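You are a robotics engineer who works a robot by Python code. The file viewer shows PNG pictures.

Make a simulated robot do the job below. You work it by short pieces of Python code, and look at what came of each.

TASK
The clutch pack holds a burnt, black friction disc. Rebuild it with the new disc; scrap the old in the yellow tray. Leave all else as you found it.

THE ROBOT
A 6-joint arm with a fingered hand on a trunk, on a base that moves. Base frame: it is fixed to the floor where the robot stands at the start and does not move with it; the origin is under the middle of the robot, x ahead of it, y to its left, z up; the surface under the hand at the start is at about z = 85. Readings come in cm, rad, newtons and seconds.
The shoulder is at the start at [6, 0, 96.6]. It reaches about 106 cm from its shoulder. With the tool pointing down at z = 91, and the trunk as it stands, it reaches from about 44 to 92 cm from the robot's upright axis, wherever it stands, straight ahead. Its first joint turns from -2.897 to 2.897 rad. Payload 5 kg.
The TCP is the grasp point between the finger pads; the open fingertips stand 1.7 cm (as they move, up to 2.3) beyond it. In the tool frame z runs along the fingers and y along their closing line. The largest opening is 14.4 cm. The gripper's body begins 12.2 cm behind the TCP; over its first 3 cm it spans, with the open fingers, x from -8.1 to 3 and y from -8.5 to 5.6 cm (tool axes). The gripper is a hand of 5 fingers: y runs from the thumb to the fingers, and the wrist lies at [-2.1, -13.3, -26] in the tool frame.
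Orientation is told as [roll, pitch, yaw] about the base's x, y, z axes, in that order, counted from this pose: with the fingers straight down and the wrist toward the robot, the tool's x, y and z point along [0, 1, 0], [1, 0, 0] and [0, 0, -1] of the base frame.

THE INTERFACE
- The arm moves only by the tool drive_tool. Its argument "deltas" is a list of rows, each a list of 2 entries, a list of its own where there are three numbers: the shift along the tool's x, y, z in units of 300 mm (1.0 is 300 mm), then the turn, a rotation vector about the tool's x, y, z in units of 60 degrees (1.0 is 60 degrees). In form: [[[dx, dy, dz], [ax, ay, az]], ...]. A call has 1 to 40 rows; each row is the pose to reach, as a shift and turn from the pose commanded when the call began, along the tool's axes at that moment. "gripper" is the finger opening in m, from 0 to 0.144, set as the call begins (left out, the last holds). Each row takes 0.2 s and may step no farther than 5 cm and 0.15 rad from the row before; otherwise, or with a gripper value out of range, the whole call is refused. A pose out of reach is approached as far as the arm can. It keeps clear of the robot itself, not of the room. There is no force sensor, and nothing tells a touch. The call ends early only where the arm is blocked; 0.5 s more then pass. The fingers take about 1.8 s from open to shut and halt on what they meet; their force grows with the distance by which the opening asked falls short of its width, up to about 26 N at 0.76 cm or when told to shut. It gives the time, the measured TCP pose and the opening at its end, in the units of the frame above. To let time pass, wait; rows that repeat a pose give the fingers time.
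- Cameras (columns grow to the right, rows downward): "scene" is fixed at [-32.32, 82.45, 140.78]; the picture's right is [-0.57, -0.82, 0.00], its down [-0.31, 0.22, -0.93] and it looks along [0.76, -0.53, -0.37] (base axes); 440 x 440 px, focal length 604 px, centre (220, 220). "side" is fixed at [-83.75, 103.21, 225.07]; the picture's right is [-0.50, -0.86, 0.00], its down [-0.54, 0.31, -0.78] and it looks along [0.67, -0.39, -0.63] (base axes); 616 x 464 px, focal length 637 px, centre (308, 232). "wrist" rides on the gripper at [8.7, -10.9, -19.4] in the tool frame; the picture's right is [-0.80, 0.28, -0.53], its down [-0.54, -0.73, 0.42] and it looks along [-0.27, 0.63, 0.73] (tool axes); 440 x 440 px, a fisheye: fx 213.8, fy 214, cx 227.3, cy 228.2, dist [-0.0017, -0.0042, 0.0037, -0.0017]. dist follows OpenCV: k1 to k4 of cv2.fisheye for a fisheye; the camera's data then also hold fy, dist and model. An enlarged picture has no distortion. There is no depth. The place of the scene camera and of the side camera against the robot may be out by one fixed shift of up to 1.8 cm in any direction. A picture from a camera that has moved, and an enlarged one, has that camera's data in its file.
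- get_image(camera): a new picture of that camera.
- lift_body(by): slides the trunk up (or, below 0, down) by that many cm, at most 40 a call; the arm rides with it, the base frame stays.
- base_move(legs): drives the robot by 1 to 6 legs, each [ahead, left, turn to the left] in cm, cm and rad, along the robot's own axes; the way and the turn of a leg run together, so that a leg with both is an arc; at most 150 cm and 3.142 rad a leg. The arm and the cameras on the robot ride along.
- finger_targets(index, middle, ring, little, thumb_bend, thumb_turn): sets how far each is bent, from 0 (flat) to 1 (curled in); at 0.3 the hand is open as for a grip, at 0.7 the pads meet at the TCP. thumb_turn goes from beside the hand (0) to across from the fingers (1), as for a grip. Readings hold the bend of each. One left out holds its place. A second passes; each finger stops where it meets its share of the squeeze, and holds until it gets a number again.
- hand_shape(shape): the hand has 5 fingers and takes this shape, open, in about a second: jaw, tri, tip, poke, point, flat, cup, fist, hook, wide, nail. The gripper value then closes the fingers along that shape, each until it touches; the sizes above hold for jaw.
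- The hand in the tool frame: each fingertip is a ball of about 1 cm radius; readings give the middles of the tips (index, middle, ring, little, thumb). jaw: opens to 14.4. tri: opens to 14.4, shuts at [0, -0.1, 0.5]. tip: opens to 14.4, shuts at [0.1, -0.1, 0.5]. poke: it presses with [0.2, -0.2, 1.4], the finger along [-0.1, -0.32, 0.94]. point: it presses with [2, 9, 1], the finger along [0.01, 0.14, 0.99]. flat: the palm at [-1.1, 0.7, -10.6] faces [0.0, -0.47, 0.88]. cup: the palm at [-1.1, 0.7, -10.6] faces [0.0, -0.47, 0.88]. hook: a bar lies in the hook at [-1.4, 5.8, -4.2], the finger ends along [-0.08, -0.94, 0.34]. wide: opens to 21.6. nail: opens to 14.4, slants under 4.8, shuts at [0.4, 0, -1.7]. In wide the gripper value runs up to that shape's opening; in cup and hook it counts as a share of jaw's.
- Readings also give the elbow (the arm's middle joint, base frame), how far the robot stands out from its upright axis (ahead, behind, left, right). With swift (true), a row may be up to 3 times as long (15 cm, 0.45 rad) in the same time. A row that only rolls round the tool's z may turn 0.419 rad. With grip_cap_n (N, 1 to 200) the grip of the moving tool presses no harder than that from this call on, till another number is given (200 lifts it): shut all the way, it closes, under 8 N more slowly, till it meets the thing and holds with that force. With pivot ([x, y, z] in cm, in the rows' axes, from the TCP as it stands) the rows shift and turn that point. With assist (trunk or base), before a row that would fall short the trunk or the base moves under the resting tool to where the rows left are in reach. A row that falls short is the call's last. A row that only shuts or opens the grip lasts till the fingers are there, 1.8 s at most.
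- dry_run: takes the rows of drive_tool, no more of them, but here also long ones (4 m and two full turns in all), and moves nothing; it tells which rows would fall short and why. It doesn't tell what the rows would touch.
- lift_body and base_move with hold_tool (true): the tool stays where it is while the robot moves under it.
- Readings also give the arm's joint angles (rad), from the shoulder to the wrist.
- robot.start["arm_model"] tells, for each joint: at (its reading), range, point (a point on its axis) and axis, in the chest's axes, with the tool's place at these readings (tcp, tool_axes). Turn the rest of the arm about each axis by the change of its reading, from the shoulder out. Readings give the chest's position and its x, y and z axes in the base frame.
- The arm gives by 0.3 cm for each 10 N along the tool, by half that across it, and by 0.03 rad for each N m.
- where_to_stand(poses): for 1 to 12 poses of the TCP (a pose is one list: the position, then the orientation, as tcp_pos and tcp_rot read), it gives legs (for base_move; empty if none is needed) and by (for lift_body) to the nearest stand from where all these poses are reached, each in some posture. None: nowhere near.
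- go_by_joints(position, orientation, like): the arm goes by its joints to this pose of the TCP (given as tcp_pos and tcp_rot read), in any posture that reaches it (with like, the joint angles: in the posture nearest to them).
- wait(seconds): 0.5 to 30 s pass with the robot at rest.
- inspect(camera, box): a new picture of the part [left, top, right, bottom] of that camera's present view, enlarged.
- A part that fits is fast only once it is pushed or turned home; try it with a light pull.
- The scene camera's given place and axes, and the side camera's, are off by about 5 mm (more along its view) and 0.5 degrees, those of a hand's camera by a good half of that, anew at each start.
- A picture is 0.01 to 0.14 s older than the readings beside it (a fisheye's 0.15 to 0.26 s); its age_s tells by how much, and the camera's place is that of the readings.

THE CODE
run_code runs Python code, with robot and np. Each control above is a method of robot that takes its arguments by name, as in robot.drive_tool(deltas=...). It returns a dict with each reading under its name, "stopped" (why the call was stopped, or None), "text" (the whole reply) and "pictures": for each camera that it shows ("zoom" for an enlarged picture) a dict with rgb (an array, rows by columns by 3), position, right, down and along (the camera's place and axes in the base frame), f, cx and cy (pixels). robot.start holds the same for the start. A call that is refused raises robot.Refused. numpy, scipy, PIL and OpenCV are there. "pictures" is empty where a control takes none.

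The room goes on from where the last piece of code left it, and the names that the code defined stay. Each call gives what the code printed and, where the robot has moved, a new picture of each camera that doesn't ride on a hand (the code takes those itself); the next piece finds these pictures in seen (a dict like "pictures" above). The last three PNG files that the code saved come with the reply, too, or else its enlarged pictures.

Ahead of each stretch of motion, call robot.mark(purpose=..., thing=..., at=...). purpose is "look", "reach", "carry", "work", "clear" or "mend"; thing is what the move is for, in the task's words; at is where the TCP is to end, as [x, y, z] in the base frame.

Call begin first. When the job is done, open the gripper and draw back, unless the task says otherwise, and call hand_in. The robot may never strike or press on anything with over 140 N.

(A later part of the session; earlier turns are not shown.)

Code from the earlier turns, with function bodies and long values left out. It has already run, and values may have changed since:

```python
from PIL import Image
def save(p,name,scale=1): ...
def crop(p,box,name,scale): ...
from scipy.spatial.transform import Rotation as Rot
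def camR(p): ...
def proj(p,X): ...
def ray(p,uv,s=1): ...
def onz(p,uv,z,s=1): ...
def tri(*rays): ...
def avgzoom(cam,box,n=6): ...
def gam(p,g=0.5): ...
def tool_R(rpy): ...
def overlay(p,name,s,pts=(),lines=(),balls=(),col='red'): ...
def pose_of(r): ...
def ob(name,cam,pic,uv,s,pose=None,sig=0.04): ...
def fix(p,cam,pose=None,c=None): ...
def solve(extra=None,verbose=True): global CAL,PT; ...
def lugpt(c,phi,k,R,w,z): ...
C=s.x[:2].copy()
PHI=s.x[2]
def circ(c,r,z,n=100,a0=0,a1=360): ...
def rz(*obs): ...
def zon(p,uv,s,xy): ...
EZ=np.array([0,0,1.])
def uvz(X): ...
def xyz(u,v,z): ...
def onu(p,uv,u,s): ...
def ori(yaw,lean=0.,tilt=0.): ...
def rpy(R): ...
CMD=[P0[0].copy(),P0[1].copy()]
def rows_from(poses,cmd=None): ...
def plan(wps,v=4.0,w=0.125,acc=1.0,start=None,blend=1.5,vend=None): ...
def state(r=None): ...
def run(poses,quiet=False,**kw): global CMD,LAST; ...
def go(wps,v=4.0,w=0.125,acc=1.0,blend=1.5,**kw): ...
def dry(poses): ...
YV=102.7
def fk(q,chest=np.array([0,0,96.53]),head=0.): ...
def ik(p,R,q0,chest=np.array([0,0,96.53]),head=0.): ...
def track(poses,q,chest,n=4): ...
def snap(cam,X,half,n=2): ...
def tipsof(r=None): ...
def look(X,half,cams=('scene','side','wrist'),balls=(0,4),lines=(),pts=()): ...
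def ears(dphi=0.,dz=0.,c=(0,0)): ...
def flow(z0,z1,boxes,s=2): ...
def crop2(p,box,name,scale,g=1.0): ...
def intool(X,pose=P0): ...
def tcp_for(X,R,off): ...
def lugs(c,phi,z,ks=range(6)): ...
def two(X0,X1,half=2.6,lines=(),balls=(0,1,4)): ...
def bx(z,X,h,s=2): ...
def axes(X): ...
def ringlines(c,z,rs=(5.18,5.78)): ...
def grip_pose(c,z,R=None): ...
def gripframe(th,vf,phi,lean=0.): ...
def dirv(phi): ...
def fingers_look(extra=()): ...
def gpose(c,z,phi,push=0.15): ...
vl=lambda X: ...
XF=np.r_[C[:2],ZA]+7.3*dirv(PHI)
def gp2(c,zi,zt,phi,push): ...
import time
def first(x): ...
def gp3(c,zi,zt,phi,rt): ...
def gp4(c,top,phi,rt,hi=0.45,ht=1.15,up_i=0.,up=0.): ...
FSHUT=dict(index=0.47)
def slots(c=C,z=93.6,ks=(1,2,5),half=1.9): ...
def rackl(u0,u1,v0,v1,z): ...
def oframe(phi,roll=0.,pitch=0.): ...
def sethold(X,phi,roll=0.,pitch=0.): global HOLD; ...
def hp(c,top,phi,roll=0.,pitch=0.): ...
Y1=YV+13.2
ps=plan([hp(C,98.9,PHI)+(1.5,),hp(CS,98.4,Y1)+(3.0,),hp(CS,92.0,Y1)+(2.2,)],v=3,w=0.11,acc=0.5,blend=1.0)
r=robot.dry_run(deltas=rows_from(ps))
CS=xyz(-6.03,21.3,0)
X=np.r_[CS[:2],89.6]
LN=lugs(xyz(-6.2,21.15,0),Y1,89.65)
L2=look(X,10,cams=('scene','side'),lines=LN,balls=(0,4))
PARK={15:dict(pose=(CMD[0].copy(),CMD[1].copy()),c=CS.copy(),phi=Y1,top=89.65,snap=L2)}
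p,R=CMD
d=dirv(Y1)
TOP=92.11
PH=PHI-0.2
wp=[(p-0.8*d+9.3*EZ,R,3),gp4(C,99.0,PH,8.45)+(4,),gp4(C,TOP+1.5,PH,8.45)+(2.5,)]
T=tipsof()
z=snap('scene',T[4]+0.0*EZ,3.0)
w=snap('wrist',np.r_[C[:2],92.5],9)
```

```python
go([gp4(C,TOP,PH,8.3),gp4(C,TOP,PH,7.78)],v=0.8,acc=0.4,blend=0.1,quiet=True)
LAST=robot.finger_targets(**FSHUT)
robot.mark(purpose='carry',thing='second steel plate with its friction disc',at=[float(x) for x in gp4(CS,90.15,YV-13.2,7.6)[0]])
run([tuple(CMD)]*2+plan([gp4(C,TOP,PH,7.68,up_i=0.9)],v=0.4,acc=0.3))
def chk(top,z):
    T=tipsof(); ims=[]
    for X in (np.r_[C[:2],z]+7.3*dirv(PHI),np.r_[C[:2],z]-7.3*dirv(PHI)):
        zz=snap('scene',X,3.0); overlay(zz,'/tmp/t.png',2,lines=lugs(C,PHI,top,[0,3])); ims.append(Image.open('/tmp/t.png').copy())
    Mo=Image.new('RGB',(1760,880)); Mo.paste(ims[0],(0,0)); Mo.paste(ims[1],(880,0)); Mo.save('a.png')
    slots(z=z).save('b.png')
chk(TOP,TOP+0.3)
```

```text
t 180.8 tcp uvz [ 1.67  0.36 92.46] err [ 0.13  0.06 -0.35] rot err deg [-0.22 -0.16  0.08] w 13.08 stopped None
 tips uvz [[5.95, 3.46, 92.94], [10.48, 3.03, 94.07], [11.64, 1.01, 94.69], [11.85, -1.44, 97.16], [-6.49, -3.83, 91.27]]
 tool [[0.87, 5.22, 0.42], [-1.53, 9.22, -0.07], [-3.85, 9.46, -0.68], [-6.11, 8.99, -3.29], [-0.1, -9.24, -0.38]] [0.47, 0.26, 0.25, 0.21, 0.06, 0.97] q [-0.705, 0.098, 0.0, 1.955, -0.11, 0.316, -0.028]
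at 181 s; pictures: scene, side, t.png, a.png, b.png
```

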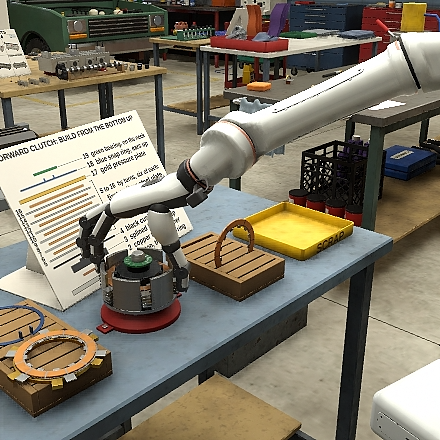

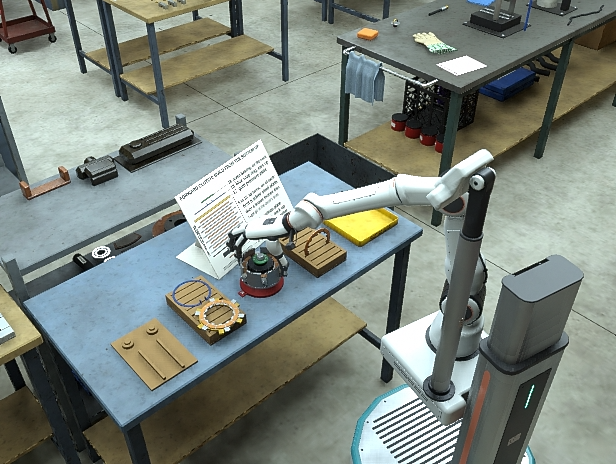

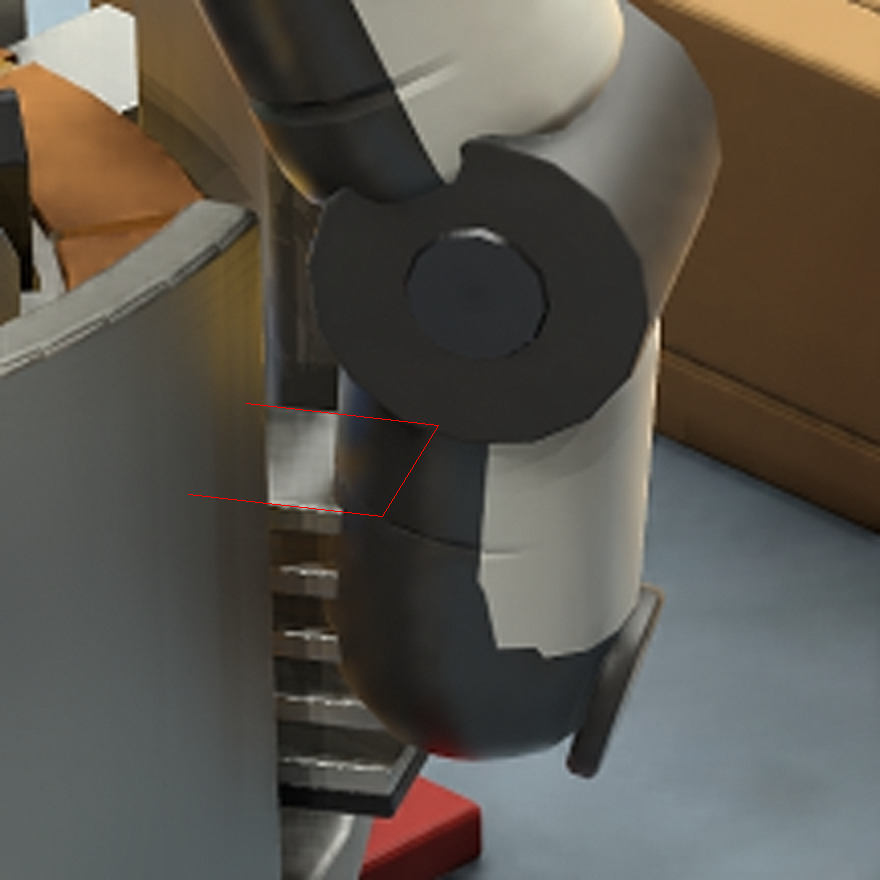

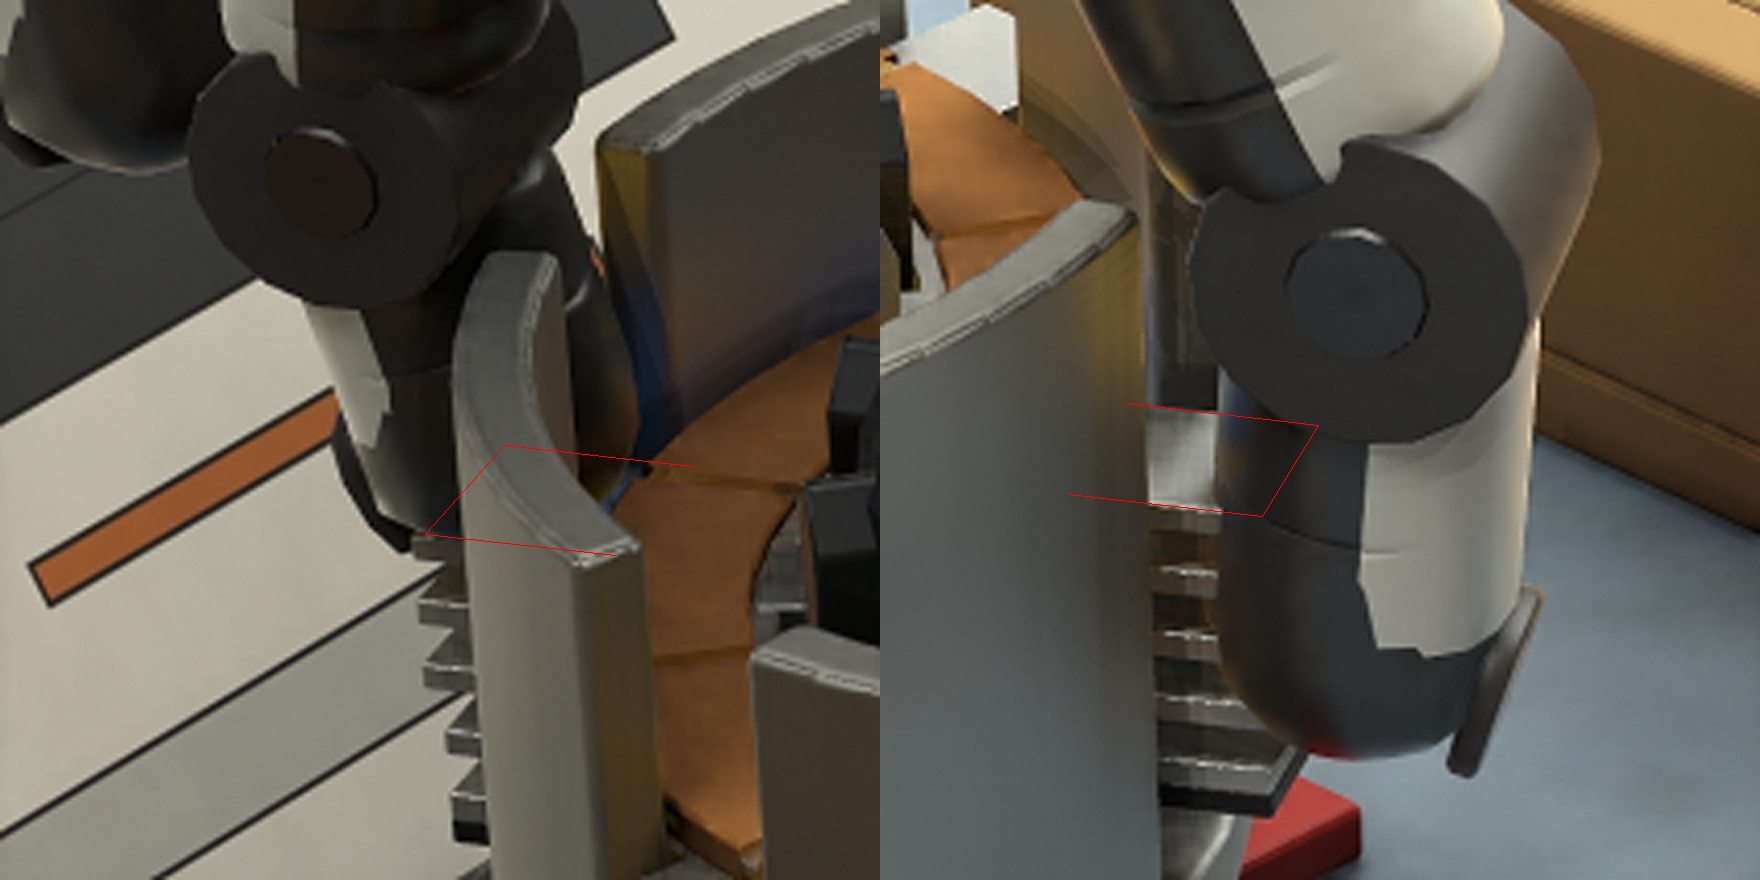

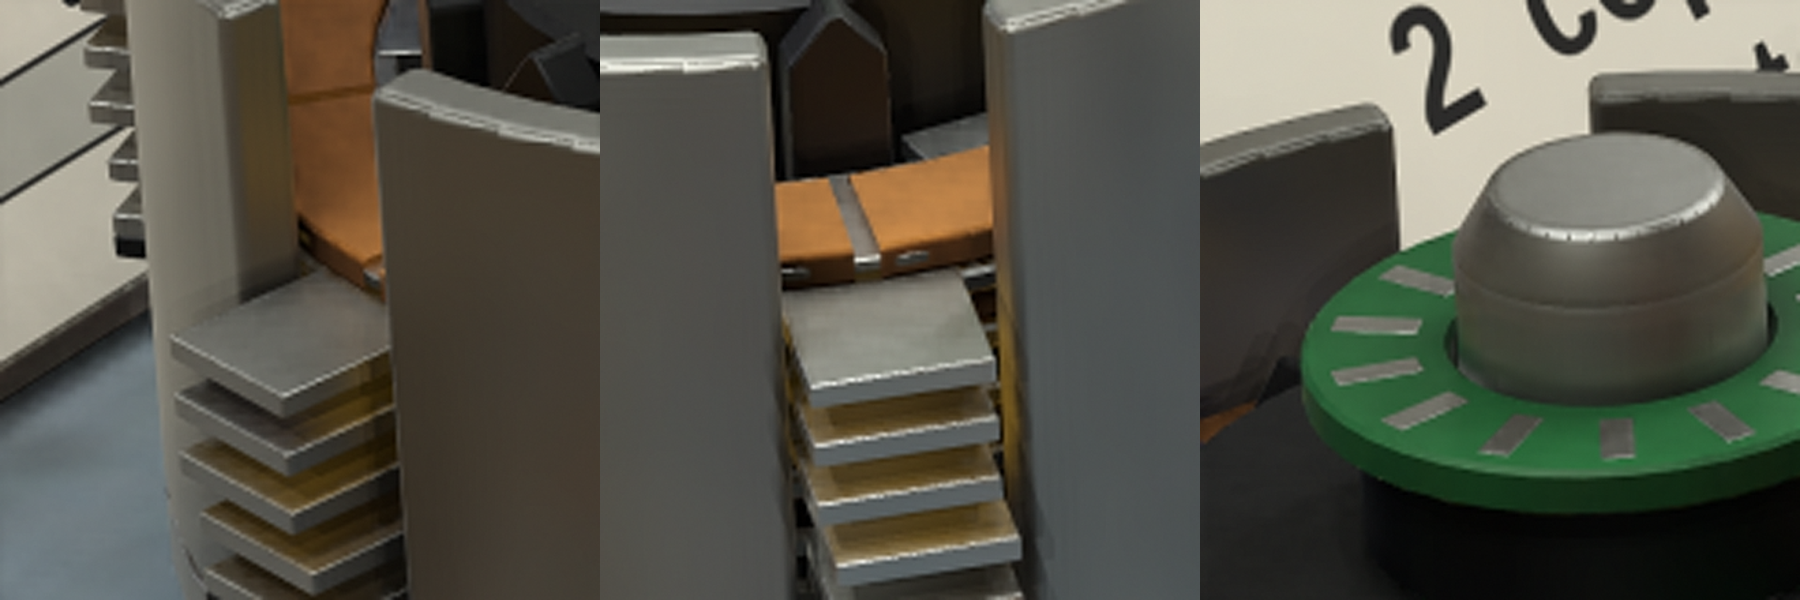

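```python
import os
def chk(top,z):
    ims=[]
    for X in (np.r_[C[:2],z]+7.3*dirv(PHI),np.r_[C[:2],z]-7.3*dirv(PHI)):
        zz=snap('scene',X,3.0); overlay(zz,'a.png',2,lines=lugs(C,PHI,top,[0,3])); ims.append(Image.open('a.png').copy())
    Mo=Image.new('RGB',(1760,880)); Mo.paste(ims[0],(0,0)); Mo.paste(ims[1],(880,0)); Mo.save('a.png')
    slots(z=z).save('b.png')
robot.mark(purpose='mend',thing='second steel plate with its friction disc',at=[float(x) for x in gp4(C,TOP,PH,7.8,hi=0.7)[0]])
run([tuple(CMD)]*2+[gp4(C,TOP,PH,8.0,up_i=0.9)]+plan([gp4(C,TOP,PH,8.2,hi=0.7),gp4(C,TOP,PH,7.8,hi=0.7)],v=0.6,acc=0.4,blend=0.05,start=gp4(C,TOP,PH,8.0,up_i=0.9)),gripper=0.165)
LAST=robot.finger_targets(**FSHUT); state()
_=snap('scene',XF,3.0,n=1); time.sleep(1.0)
chk(TOP,TOP+0.3)
```

```text
t 182.5 tcp uvz [ 1.64  0.37 91.57] err [ 0.04 -0.03 -0.18] rot err deg [-0.06 -0.05  0.04] w 16.89 stopped None
 tips uvz [[9.41, 5.17, 92.59], [10.79, 3.14, 92.55], [11.74, 1.12, 93.1], [12.06, -1.24, 95.79], [-6.96, -3.92, 91.06]]
 tool [[0.81, 9.15, -0.19], [-1.62, 9.47, -0.12], [-3.85, 9.46, -0.68], [-6.09, 8.94, -3.44], [0.01, -9.62, -0.37]] [0.27, 0.26, 0.25, 0.21, 0.01, 1.0] q [-0.705, 0.138, 0.0, 1.895, -0.143, 0.428, -0.058]
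t 183.8 tcp uvz [ 1.7   0.41 91.69] err [-0.02 -0.06 -0.3 ] rot err deg [-0.19  0.34  0.05] w 13.9 stopped None
 tips uvz [[6.54, 3.79, 91.74], [10.69, 3.05, 92.65], [11.69, 0.96, 93.2], [12.09, -1.21, 95.98], [-6.78, -3.78, 91.2]]
 tool [[0.86, 5.82, 0.52], [-1.66, 9.27, -0.06], [-3.98, 9.28, -0.61], [-6.09, 8.94, -3.44], [0.05, -9.46, -0.44]] [0.43, 0.26, 0.25, 0.21, 0.03, 0.97] q [-0.705, 0.138, 0.0, 1.895, -0.141, 0.422, -0.056]
at 184 s; pictures: scene, side, a.png, b.png
```

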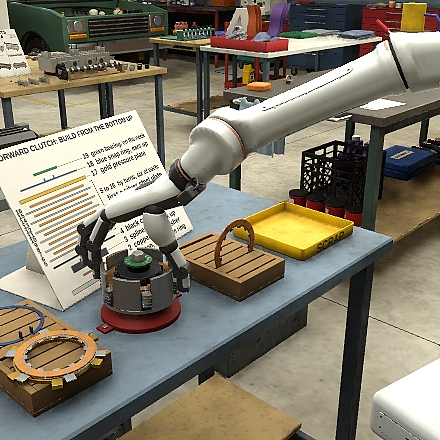

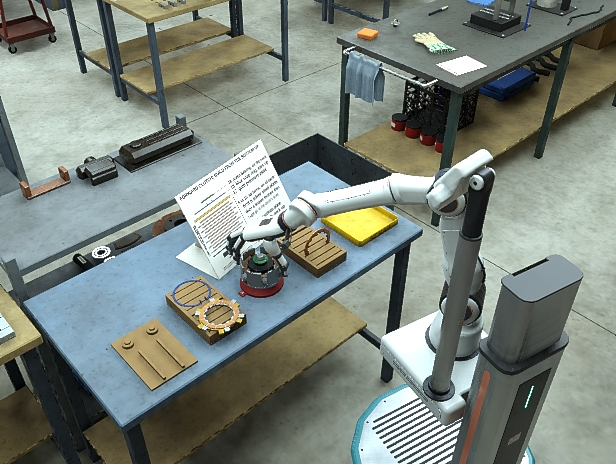

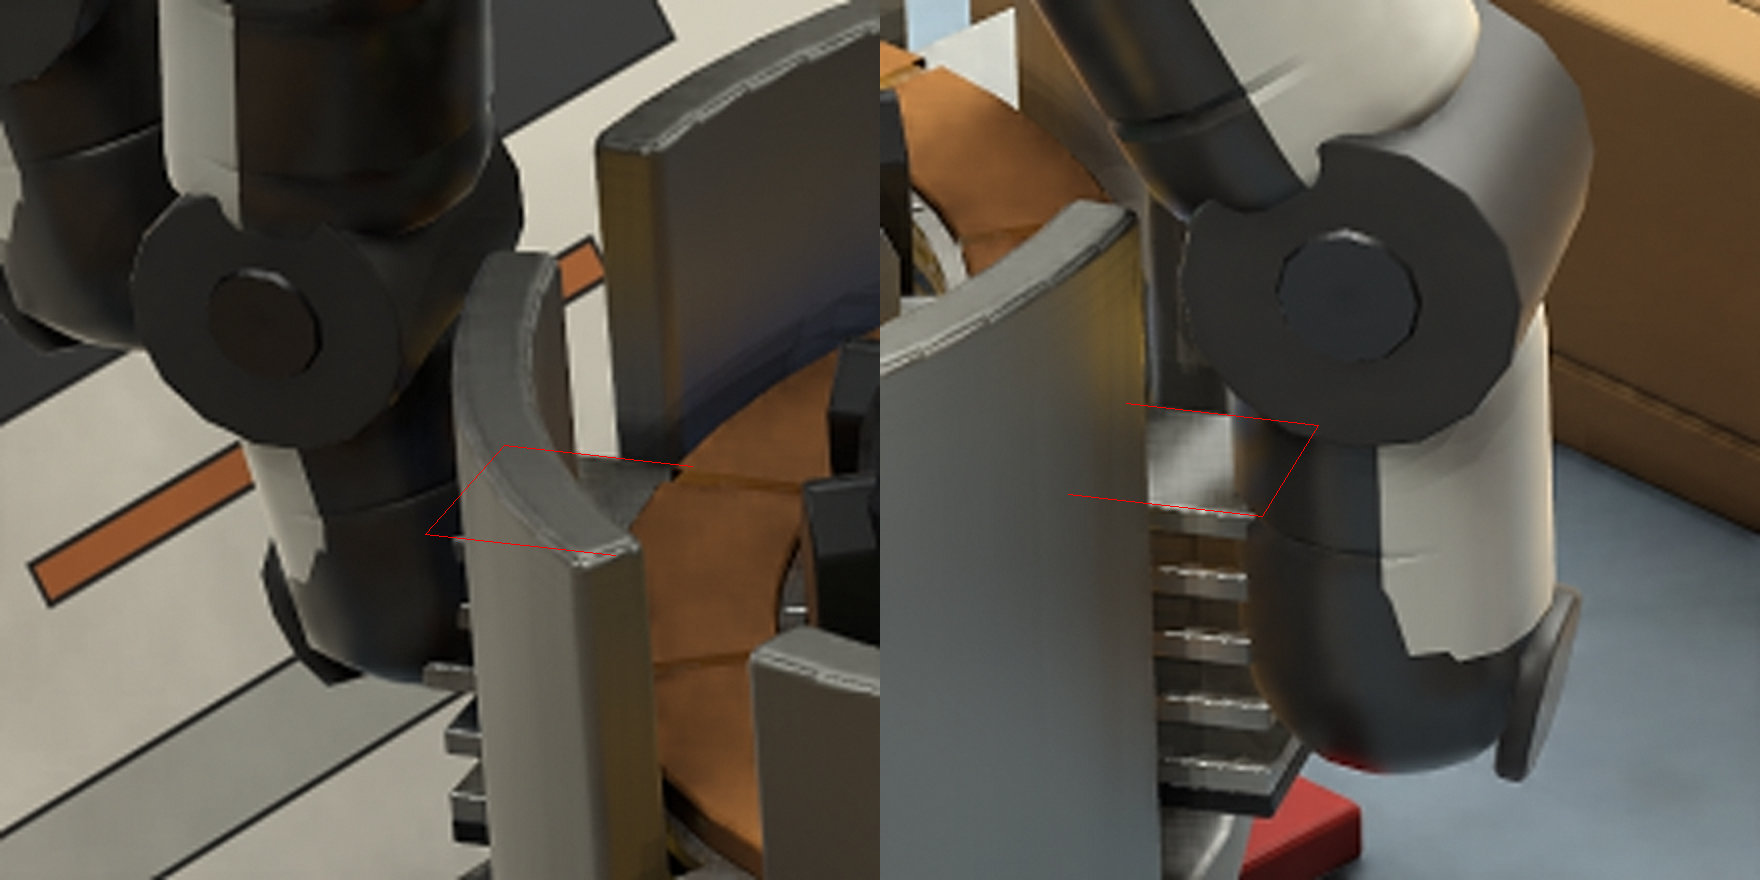

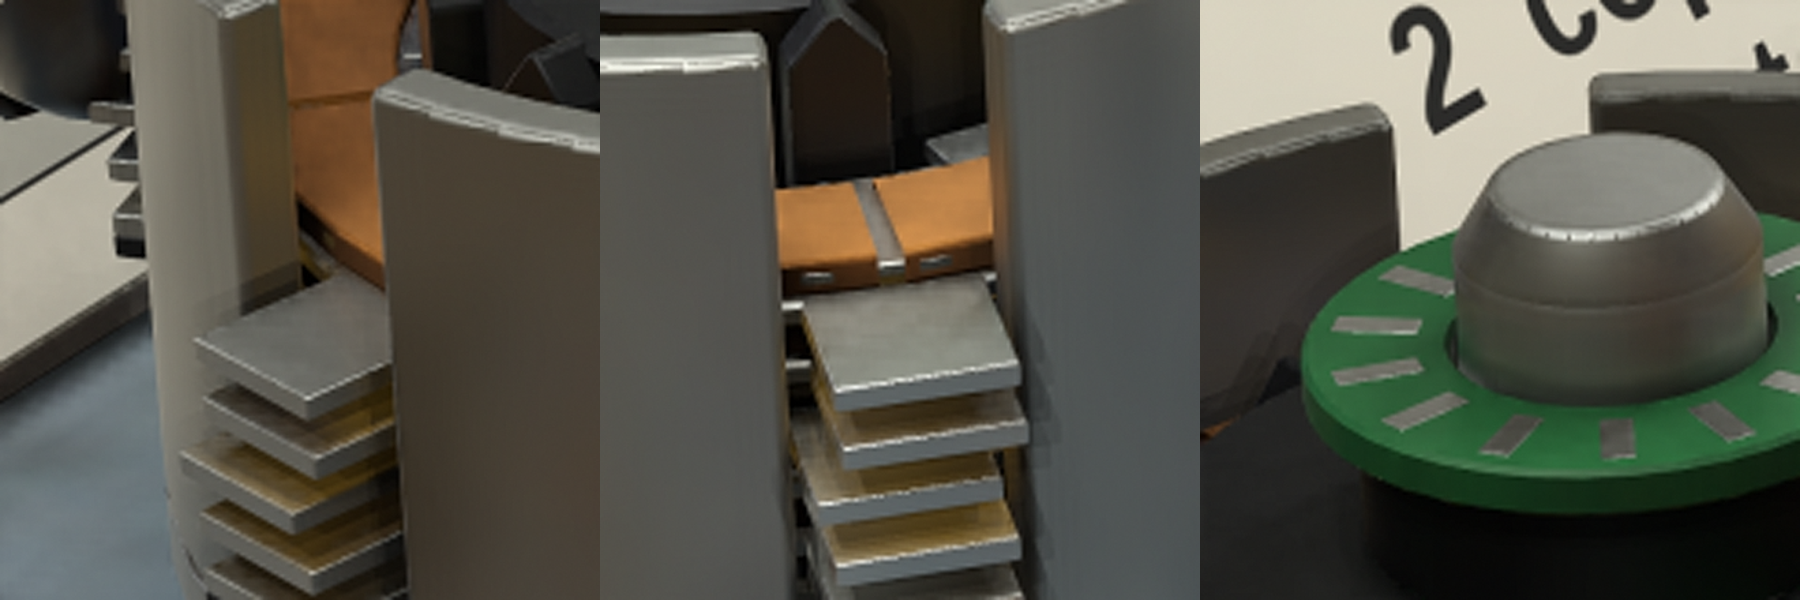

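```python
robot.mark(purpose='carry',thing='second steel plate with its friction disc',at=[float(x) for x in gp4(CS,90.15,YV-13.2,7.6)[0]])
go([gp4(C,TOP,PH,7.72,hi=0.7,up_i=1.0)],v=0.4,acc=0.3)
chk(TOP,TOP+0.3)
```

```text
t 185.0 tcp uvz [ 1.76  0.43 92.38] err [ 0.02 -0.03 -0.37] rot err deg [-0.1  -0.34 -0.08] w 13.25 stopped None
 tips uvz [[6.08, 3.51, 92.61], [10.68, 3.05, 93.87], [11.66, 0.94, 94.39], [11.93, -1.32, 97.12], [-6.67, -3.75, 91.34]]
 tool [[0.81, 5.22, 0.6], [-1.66, 9.27, -0.06], [-3.98, 9.28, -0.61], [-6.09, 8.94, -3.44], [0.05, -9.46, -0.44]] [0.47, 0.26, 0.25, 0.21, 0.04, 0.97] q [-0.703, 0.106, 0.0, 1.941, -0.11, 0.337, -0.042]
at 185 s; pictures: scene, side, a.png, b.png
```

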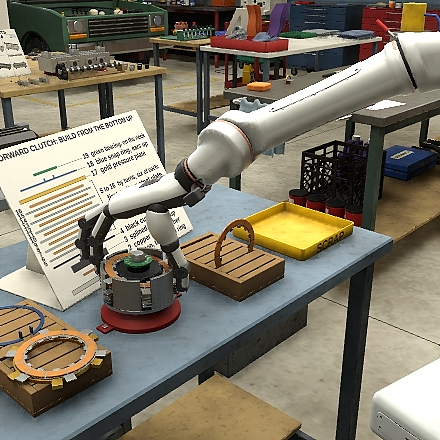

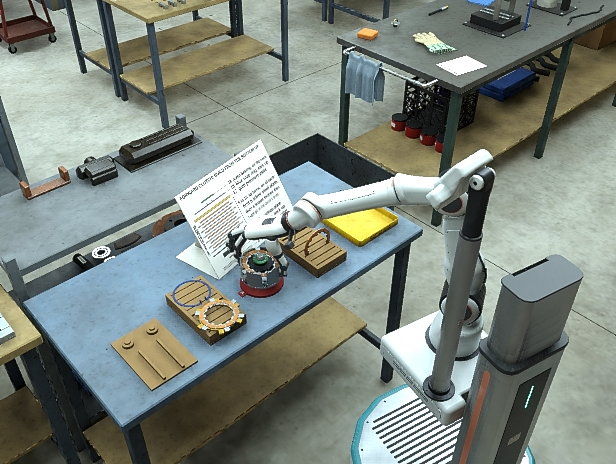

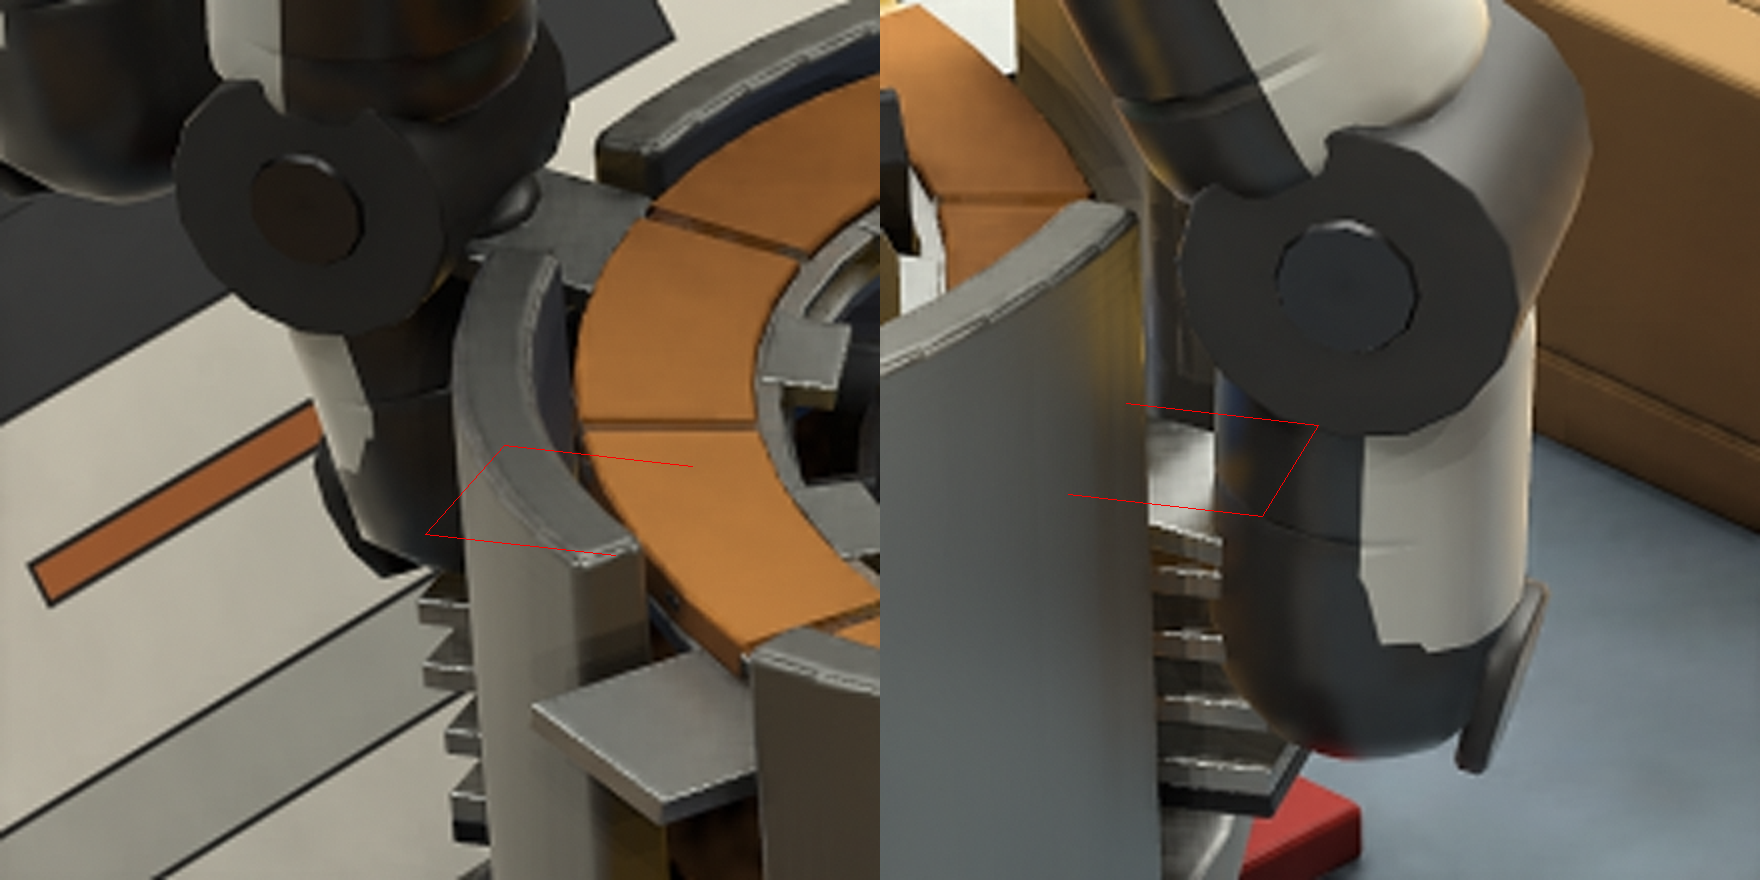

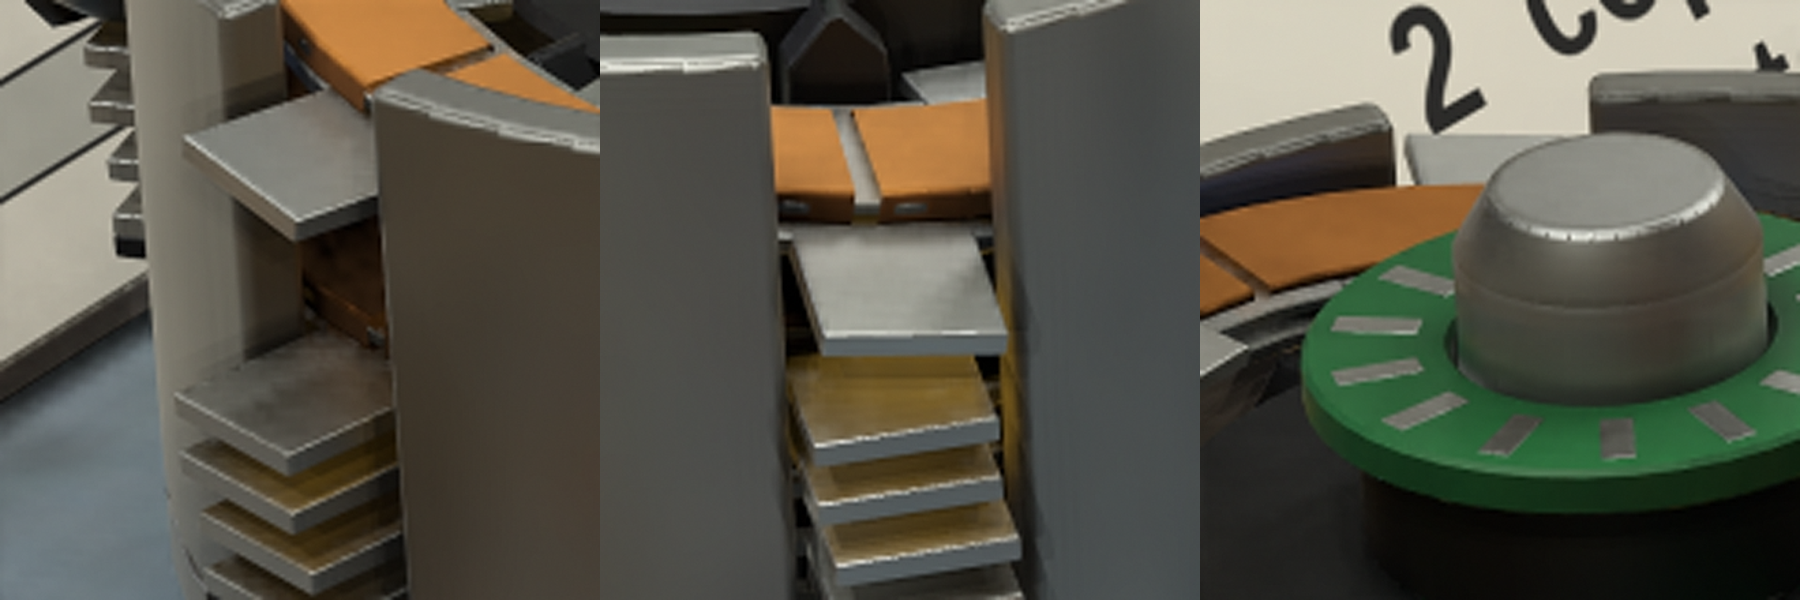

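```python
robot.mark(purpose='mend',thing='second steel plate with its friction disc',at=[float(x) for x in gp4(C,TOP,PH,7.85,hi=0.7)[0]])
s=gp4(C,TOP,PH,7.95,hi=0.7,up_i=1.0)
run([tuple(CMD)]*3+[s]+plan([gp4(C,TOP,PH,8.2,hi=0.7),gp4(C,TOP,PH,7.88,hi=0.7)],v=0.6,acc=0.4,blend=0.05,start=s),gripper=0.165)
LAST=robot.finger_targets(index=0.44); state()
_=snap('scene',XF,3.0,n=1); time.sleep(1.0)
chk(TOP,TOP+0.3)
```

```text
t 186.9 tcp uvz [ 1.56  0.3  91.56] err [ 0.06  0.01 -0.17] rot err deg [-0.19 -0.05  0.03] w 16.46 stopped None
 tips uvz [[9.44, 5.17, 92.64], [10.56, 3.04, 92.39], [11.67, 0.89, 93.1], [11.97, -1.32, 95.78], [-7.01, -3.79, 91.08]]
 tool [[0.83, 9.29, -0.22], [-1.58, 9.31, 0.02], [-3.99, 9.41, -0.7], [-6.09, 8.94, -3.44], [0.18, -9.49, -0.39]] [0.27, 0.26, 0.25, 0.2, 0.05, 0.97] q [-0.703, 0.134, 0.0, 1.899, -0.133, 0.428, -0.066]
t 188.2 tcp uvz [ 1.55  0.26 91.68] err [ 0.07  0.05 -0.29] rot err deg [-0.32  0.08  0.08] w 14.22 stopped None
 tips uvz [[6.72, 3.84, 91.81], [10.55, 2.99, 92.53], [11.61, 0.83, 93.09], [11.95, -1.38, 95.92], [-6.96, -3.92, 91.15]]
 tool [[0.89, 6.21, 0.47], [-1.58, 9.31, 0.02], [-3.98, 9.35, -0.55], [-6.09, 8.94, -3.44], [0.06, -9.49, -0.37]] [0.41, 0.26, 0.25, 0.2, 0.07, 0.97] q [-0.703, 0.134, 0.0, 1.897, -0.133, 0.426, -0.065]
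at 188 s; pictures: scene, side, a.png, b.png
```

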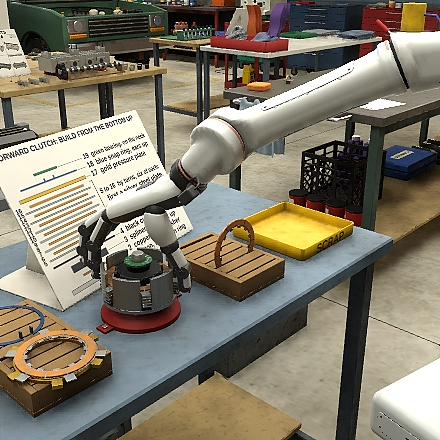

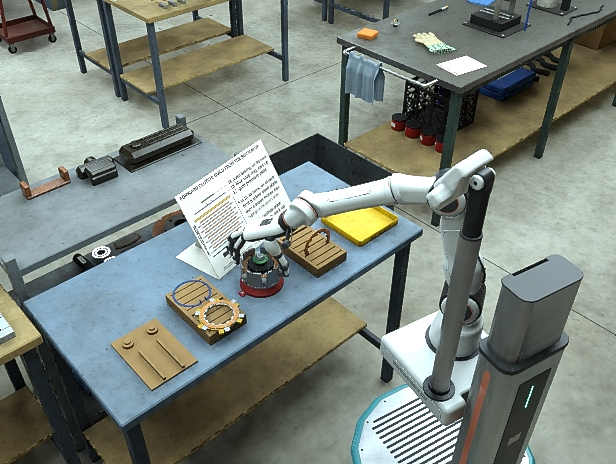

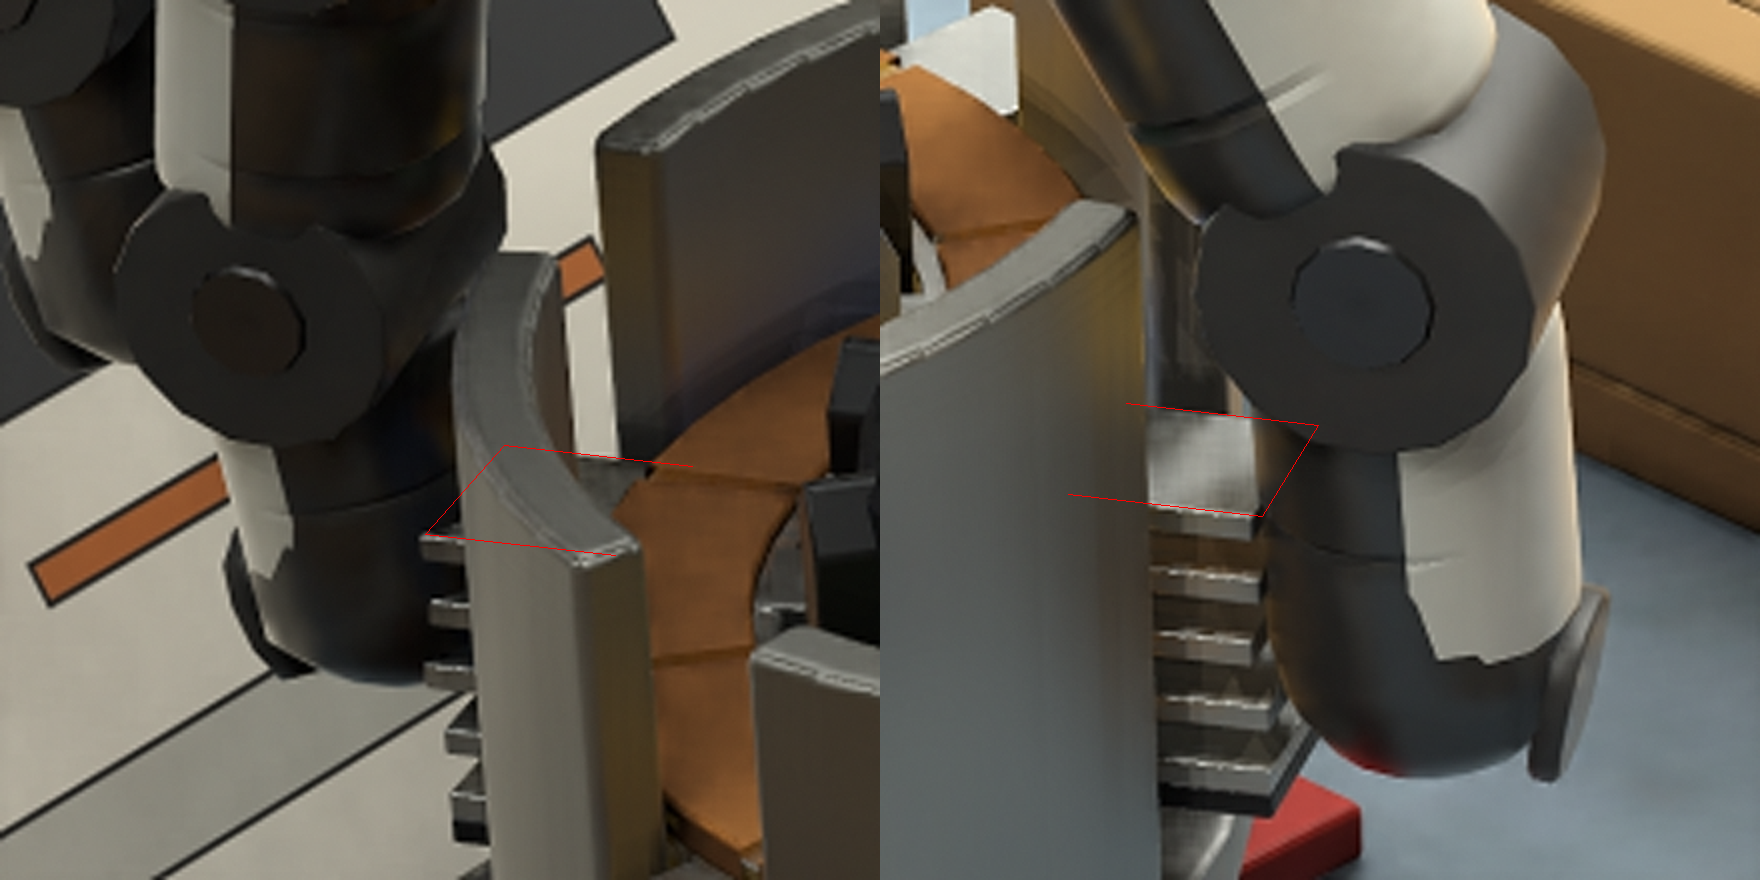

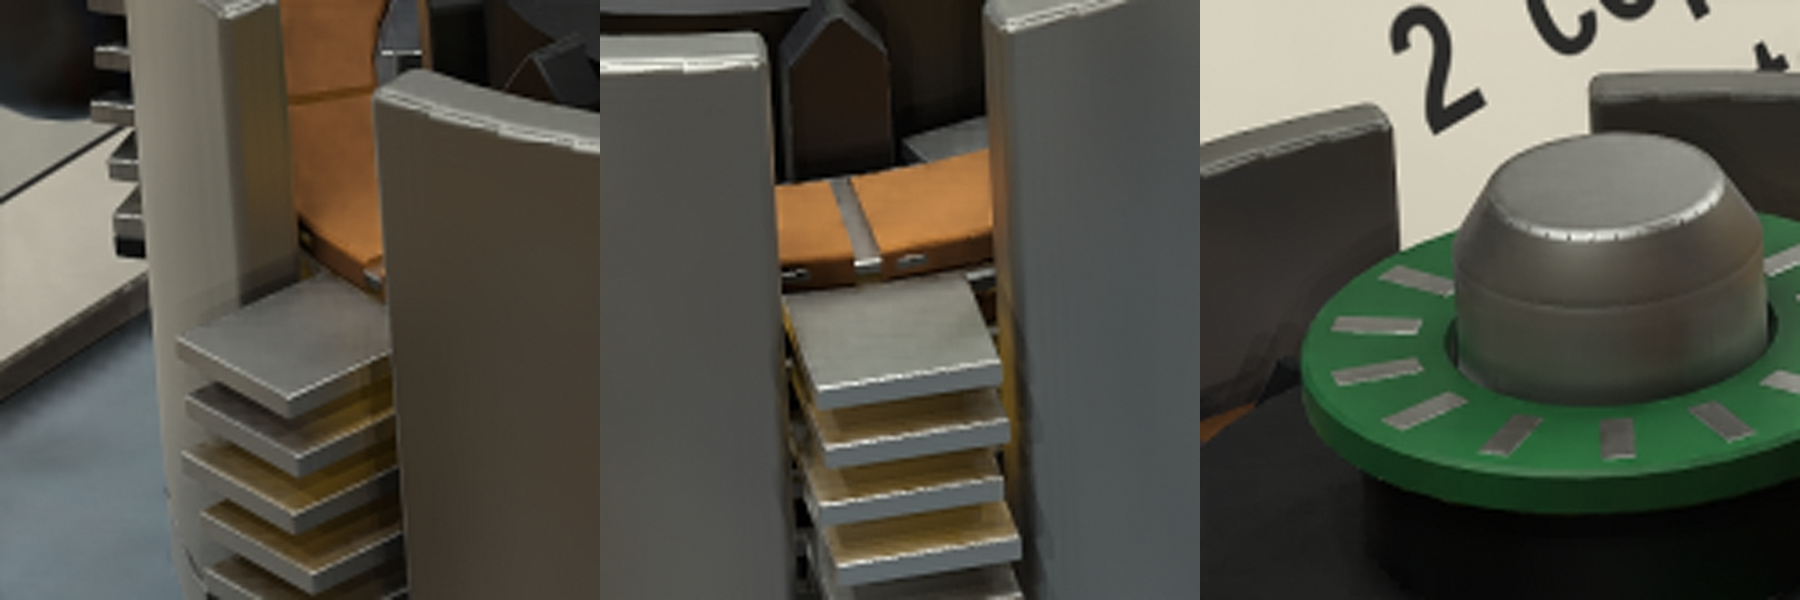

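```python
robot.mark(purpose='carry',thing='second steel plate with its friction disc',at=[float(x) for x in gp4(CS,90.15,YV-13.2,7.6)[0]])
go([gp4(C,TOP,PH,7.88,hi=0.7,up_i=0.8)],v=0.3,acc=0.2)
chk(TOP,TOP+0.3)
```

```text
t 189.3 tcp uvz [ 1.73  0.21 92.02] err [-0.09  0.11 -0.14] rot err deg [-0.11 -0.28  0.05] w 13.8 stopped None
 tips uvz [[6.53, 3.61, 92.47], [10.68, 2.91, 93.32], [11.72, 0.74, 93.87], [11.95, -1.53, 96.65], [-6.69, -4.0, 90.98]]
 tool [[0.89, 5.82, 0.4], [-1.58, 9.31, 0.02], [-3.98, 9.35, -0.55], [-6.09, 8.94, -3.44], [0.0, -9.47, -0.32]] [0.43, 0.26, 0.25, 0.2, 0.08, 0.97] q [-0.702, 0.108, 0.0, 1.939, -0.108, 0.351, -0.049]
at 189 s; pictures: scene, side, a.png, b.png
```

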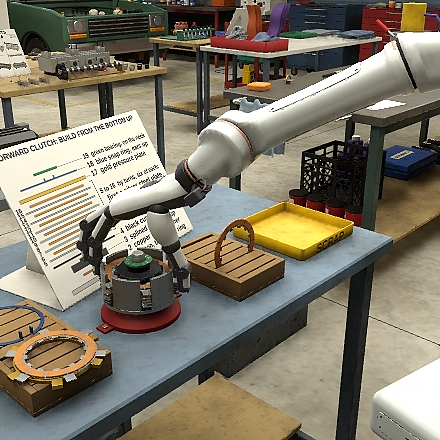

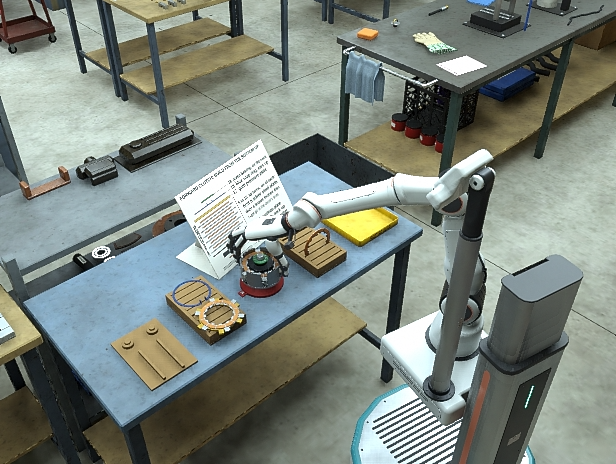

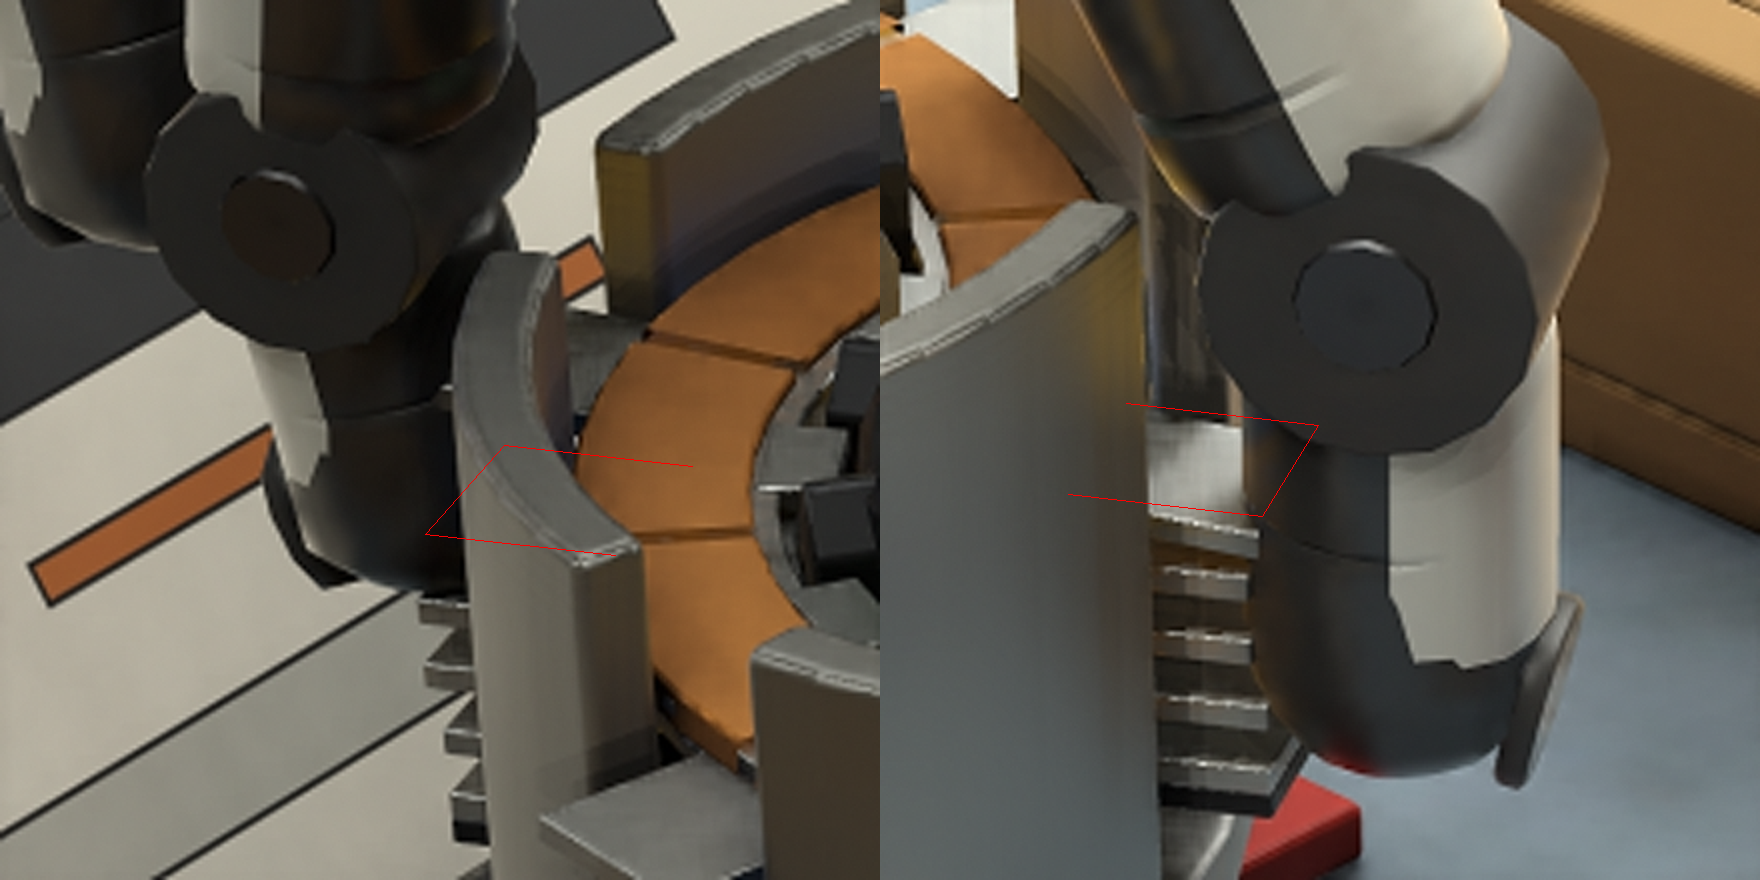

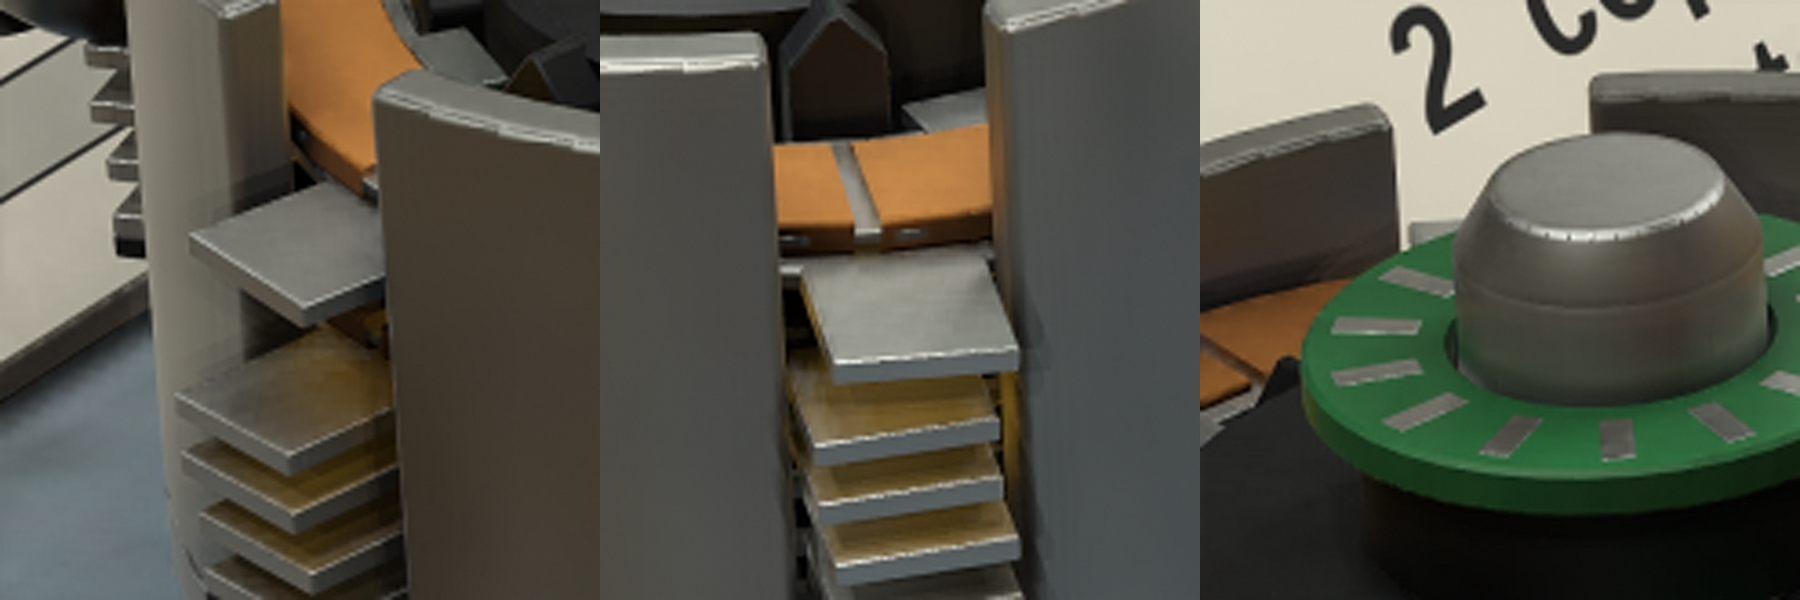

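```python
PH2=PHI-0.45
go([gp4(C,TOP,PH2,7.74,hi=0.7,up_i=0.7,up=0.12),gp4(C,TOP,PH2,7.72,hi=0.7,up_i=0.0,up=0.9)],v=0.3,acc=0.2,blend=0.03)
chk(TOP+0.9,TOP+1.0)
```

```text
t 190.4 tcp uvz [ 1.69  0.39 92.42] err [ 0.07 -0.01 -0.13] rot err deg [-0.32 -0.05  0.23] w 14.15 stopped None
 tips uvz [[6.81, 3.98, 92.36], [10.71, 3.06, 93.25], [11.76, 0.89, 93.81], [12.09, -1.32, 96.63], [-6.66, -3.71, 91.85]]
 tool [[0.96, 6.14, 0.64], [-1.58, 9.31, 0.02], [-3.98, 9.35, -0.55], [-6.09, 8.94, -3.44], [0.0, -9.31, -0.3]] [0.41, 0.26, 0.25, 0.2, 0.09, 0.97] q [-0.705, 0.129, 0.0, 1.883, -0.145, 0.452, -0.061]
at 190 s; pictures: scene, side, a.png, b.png
```

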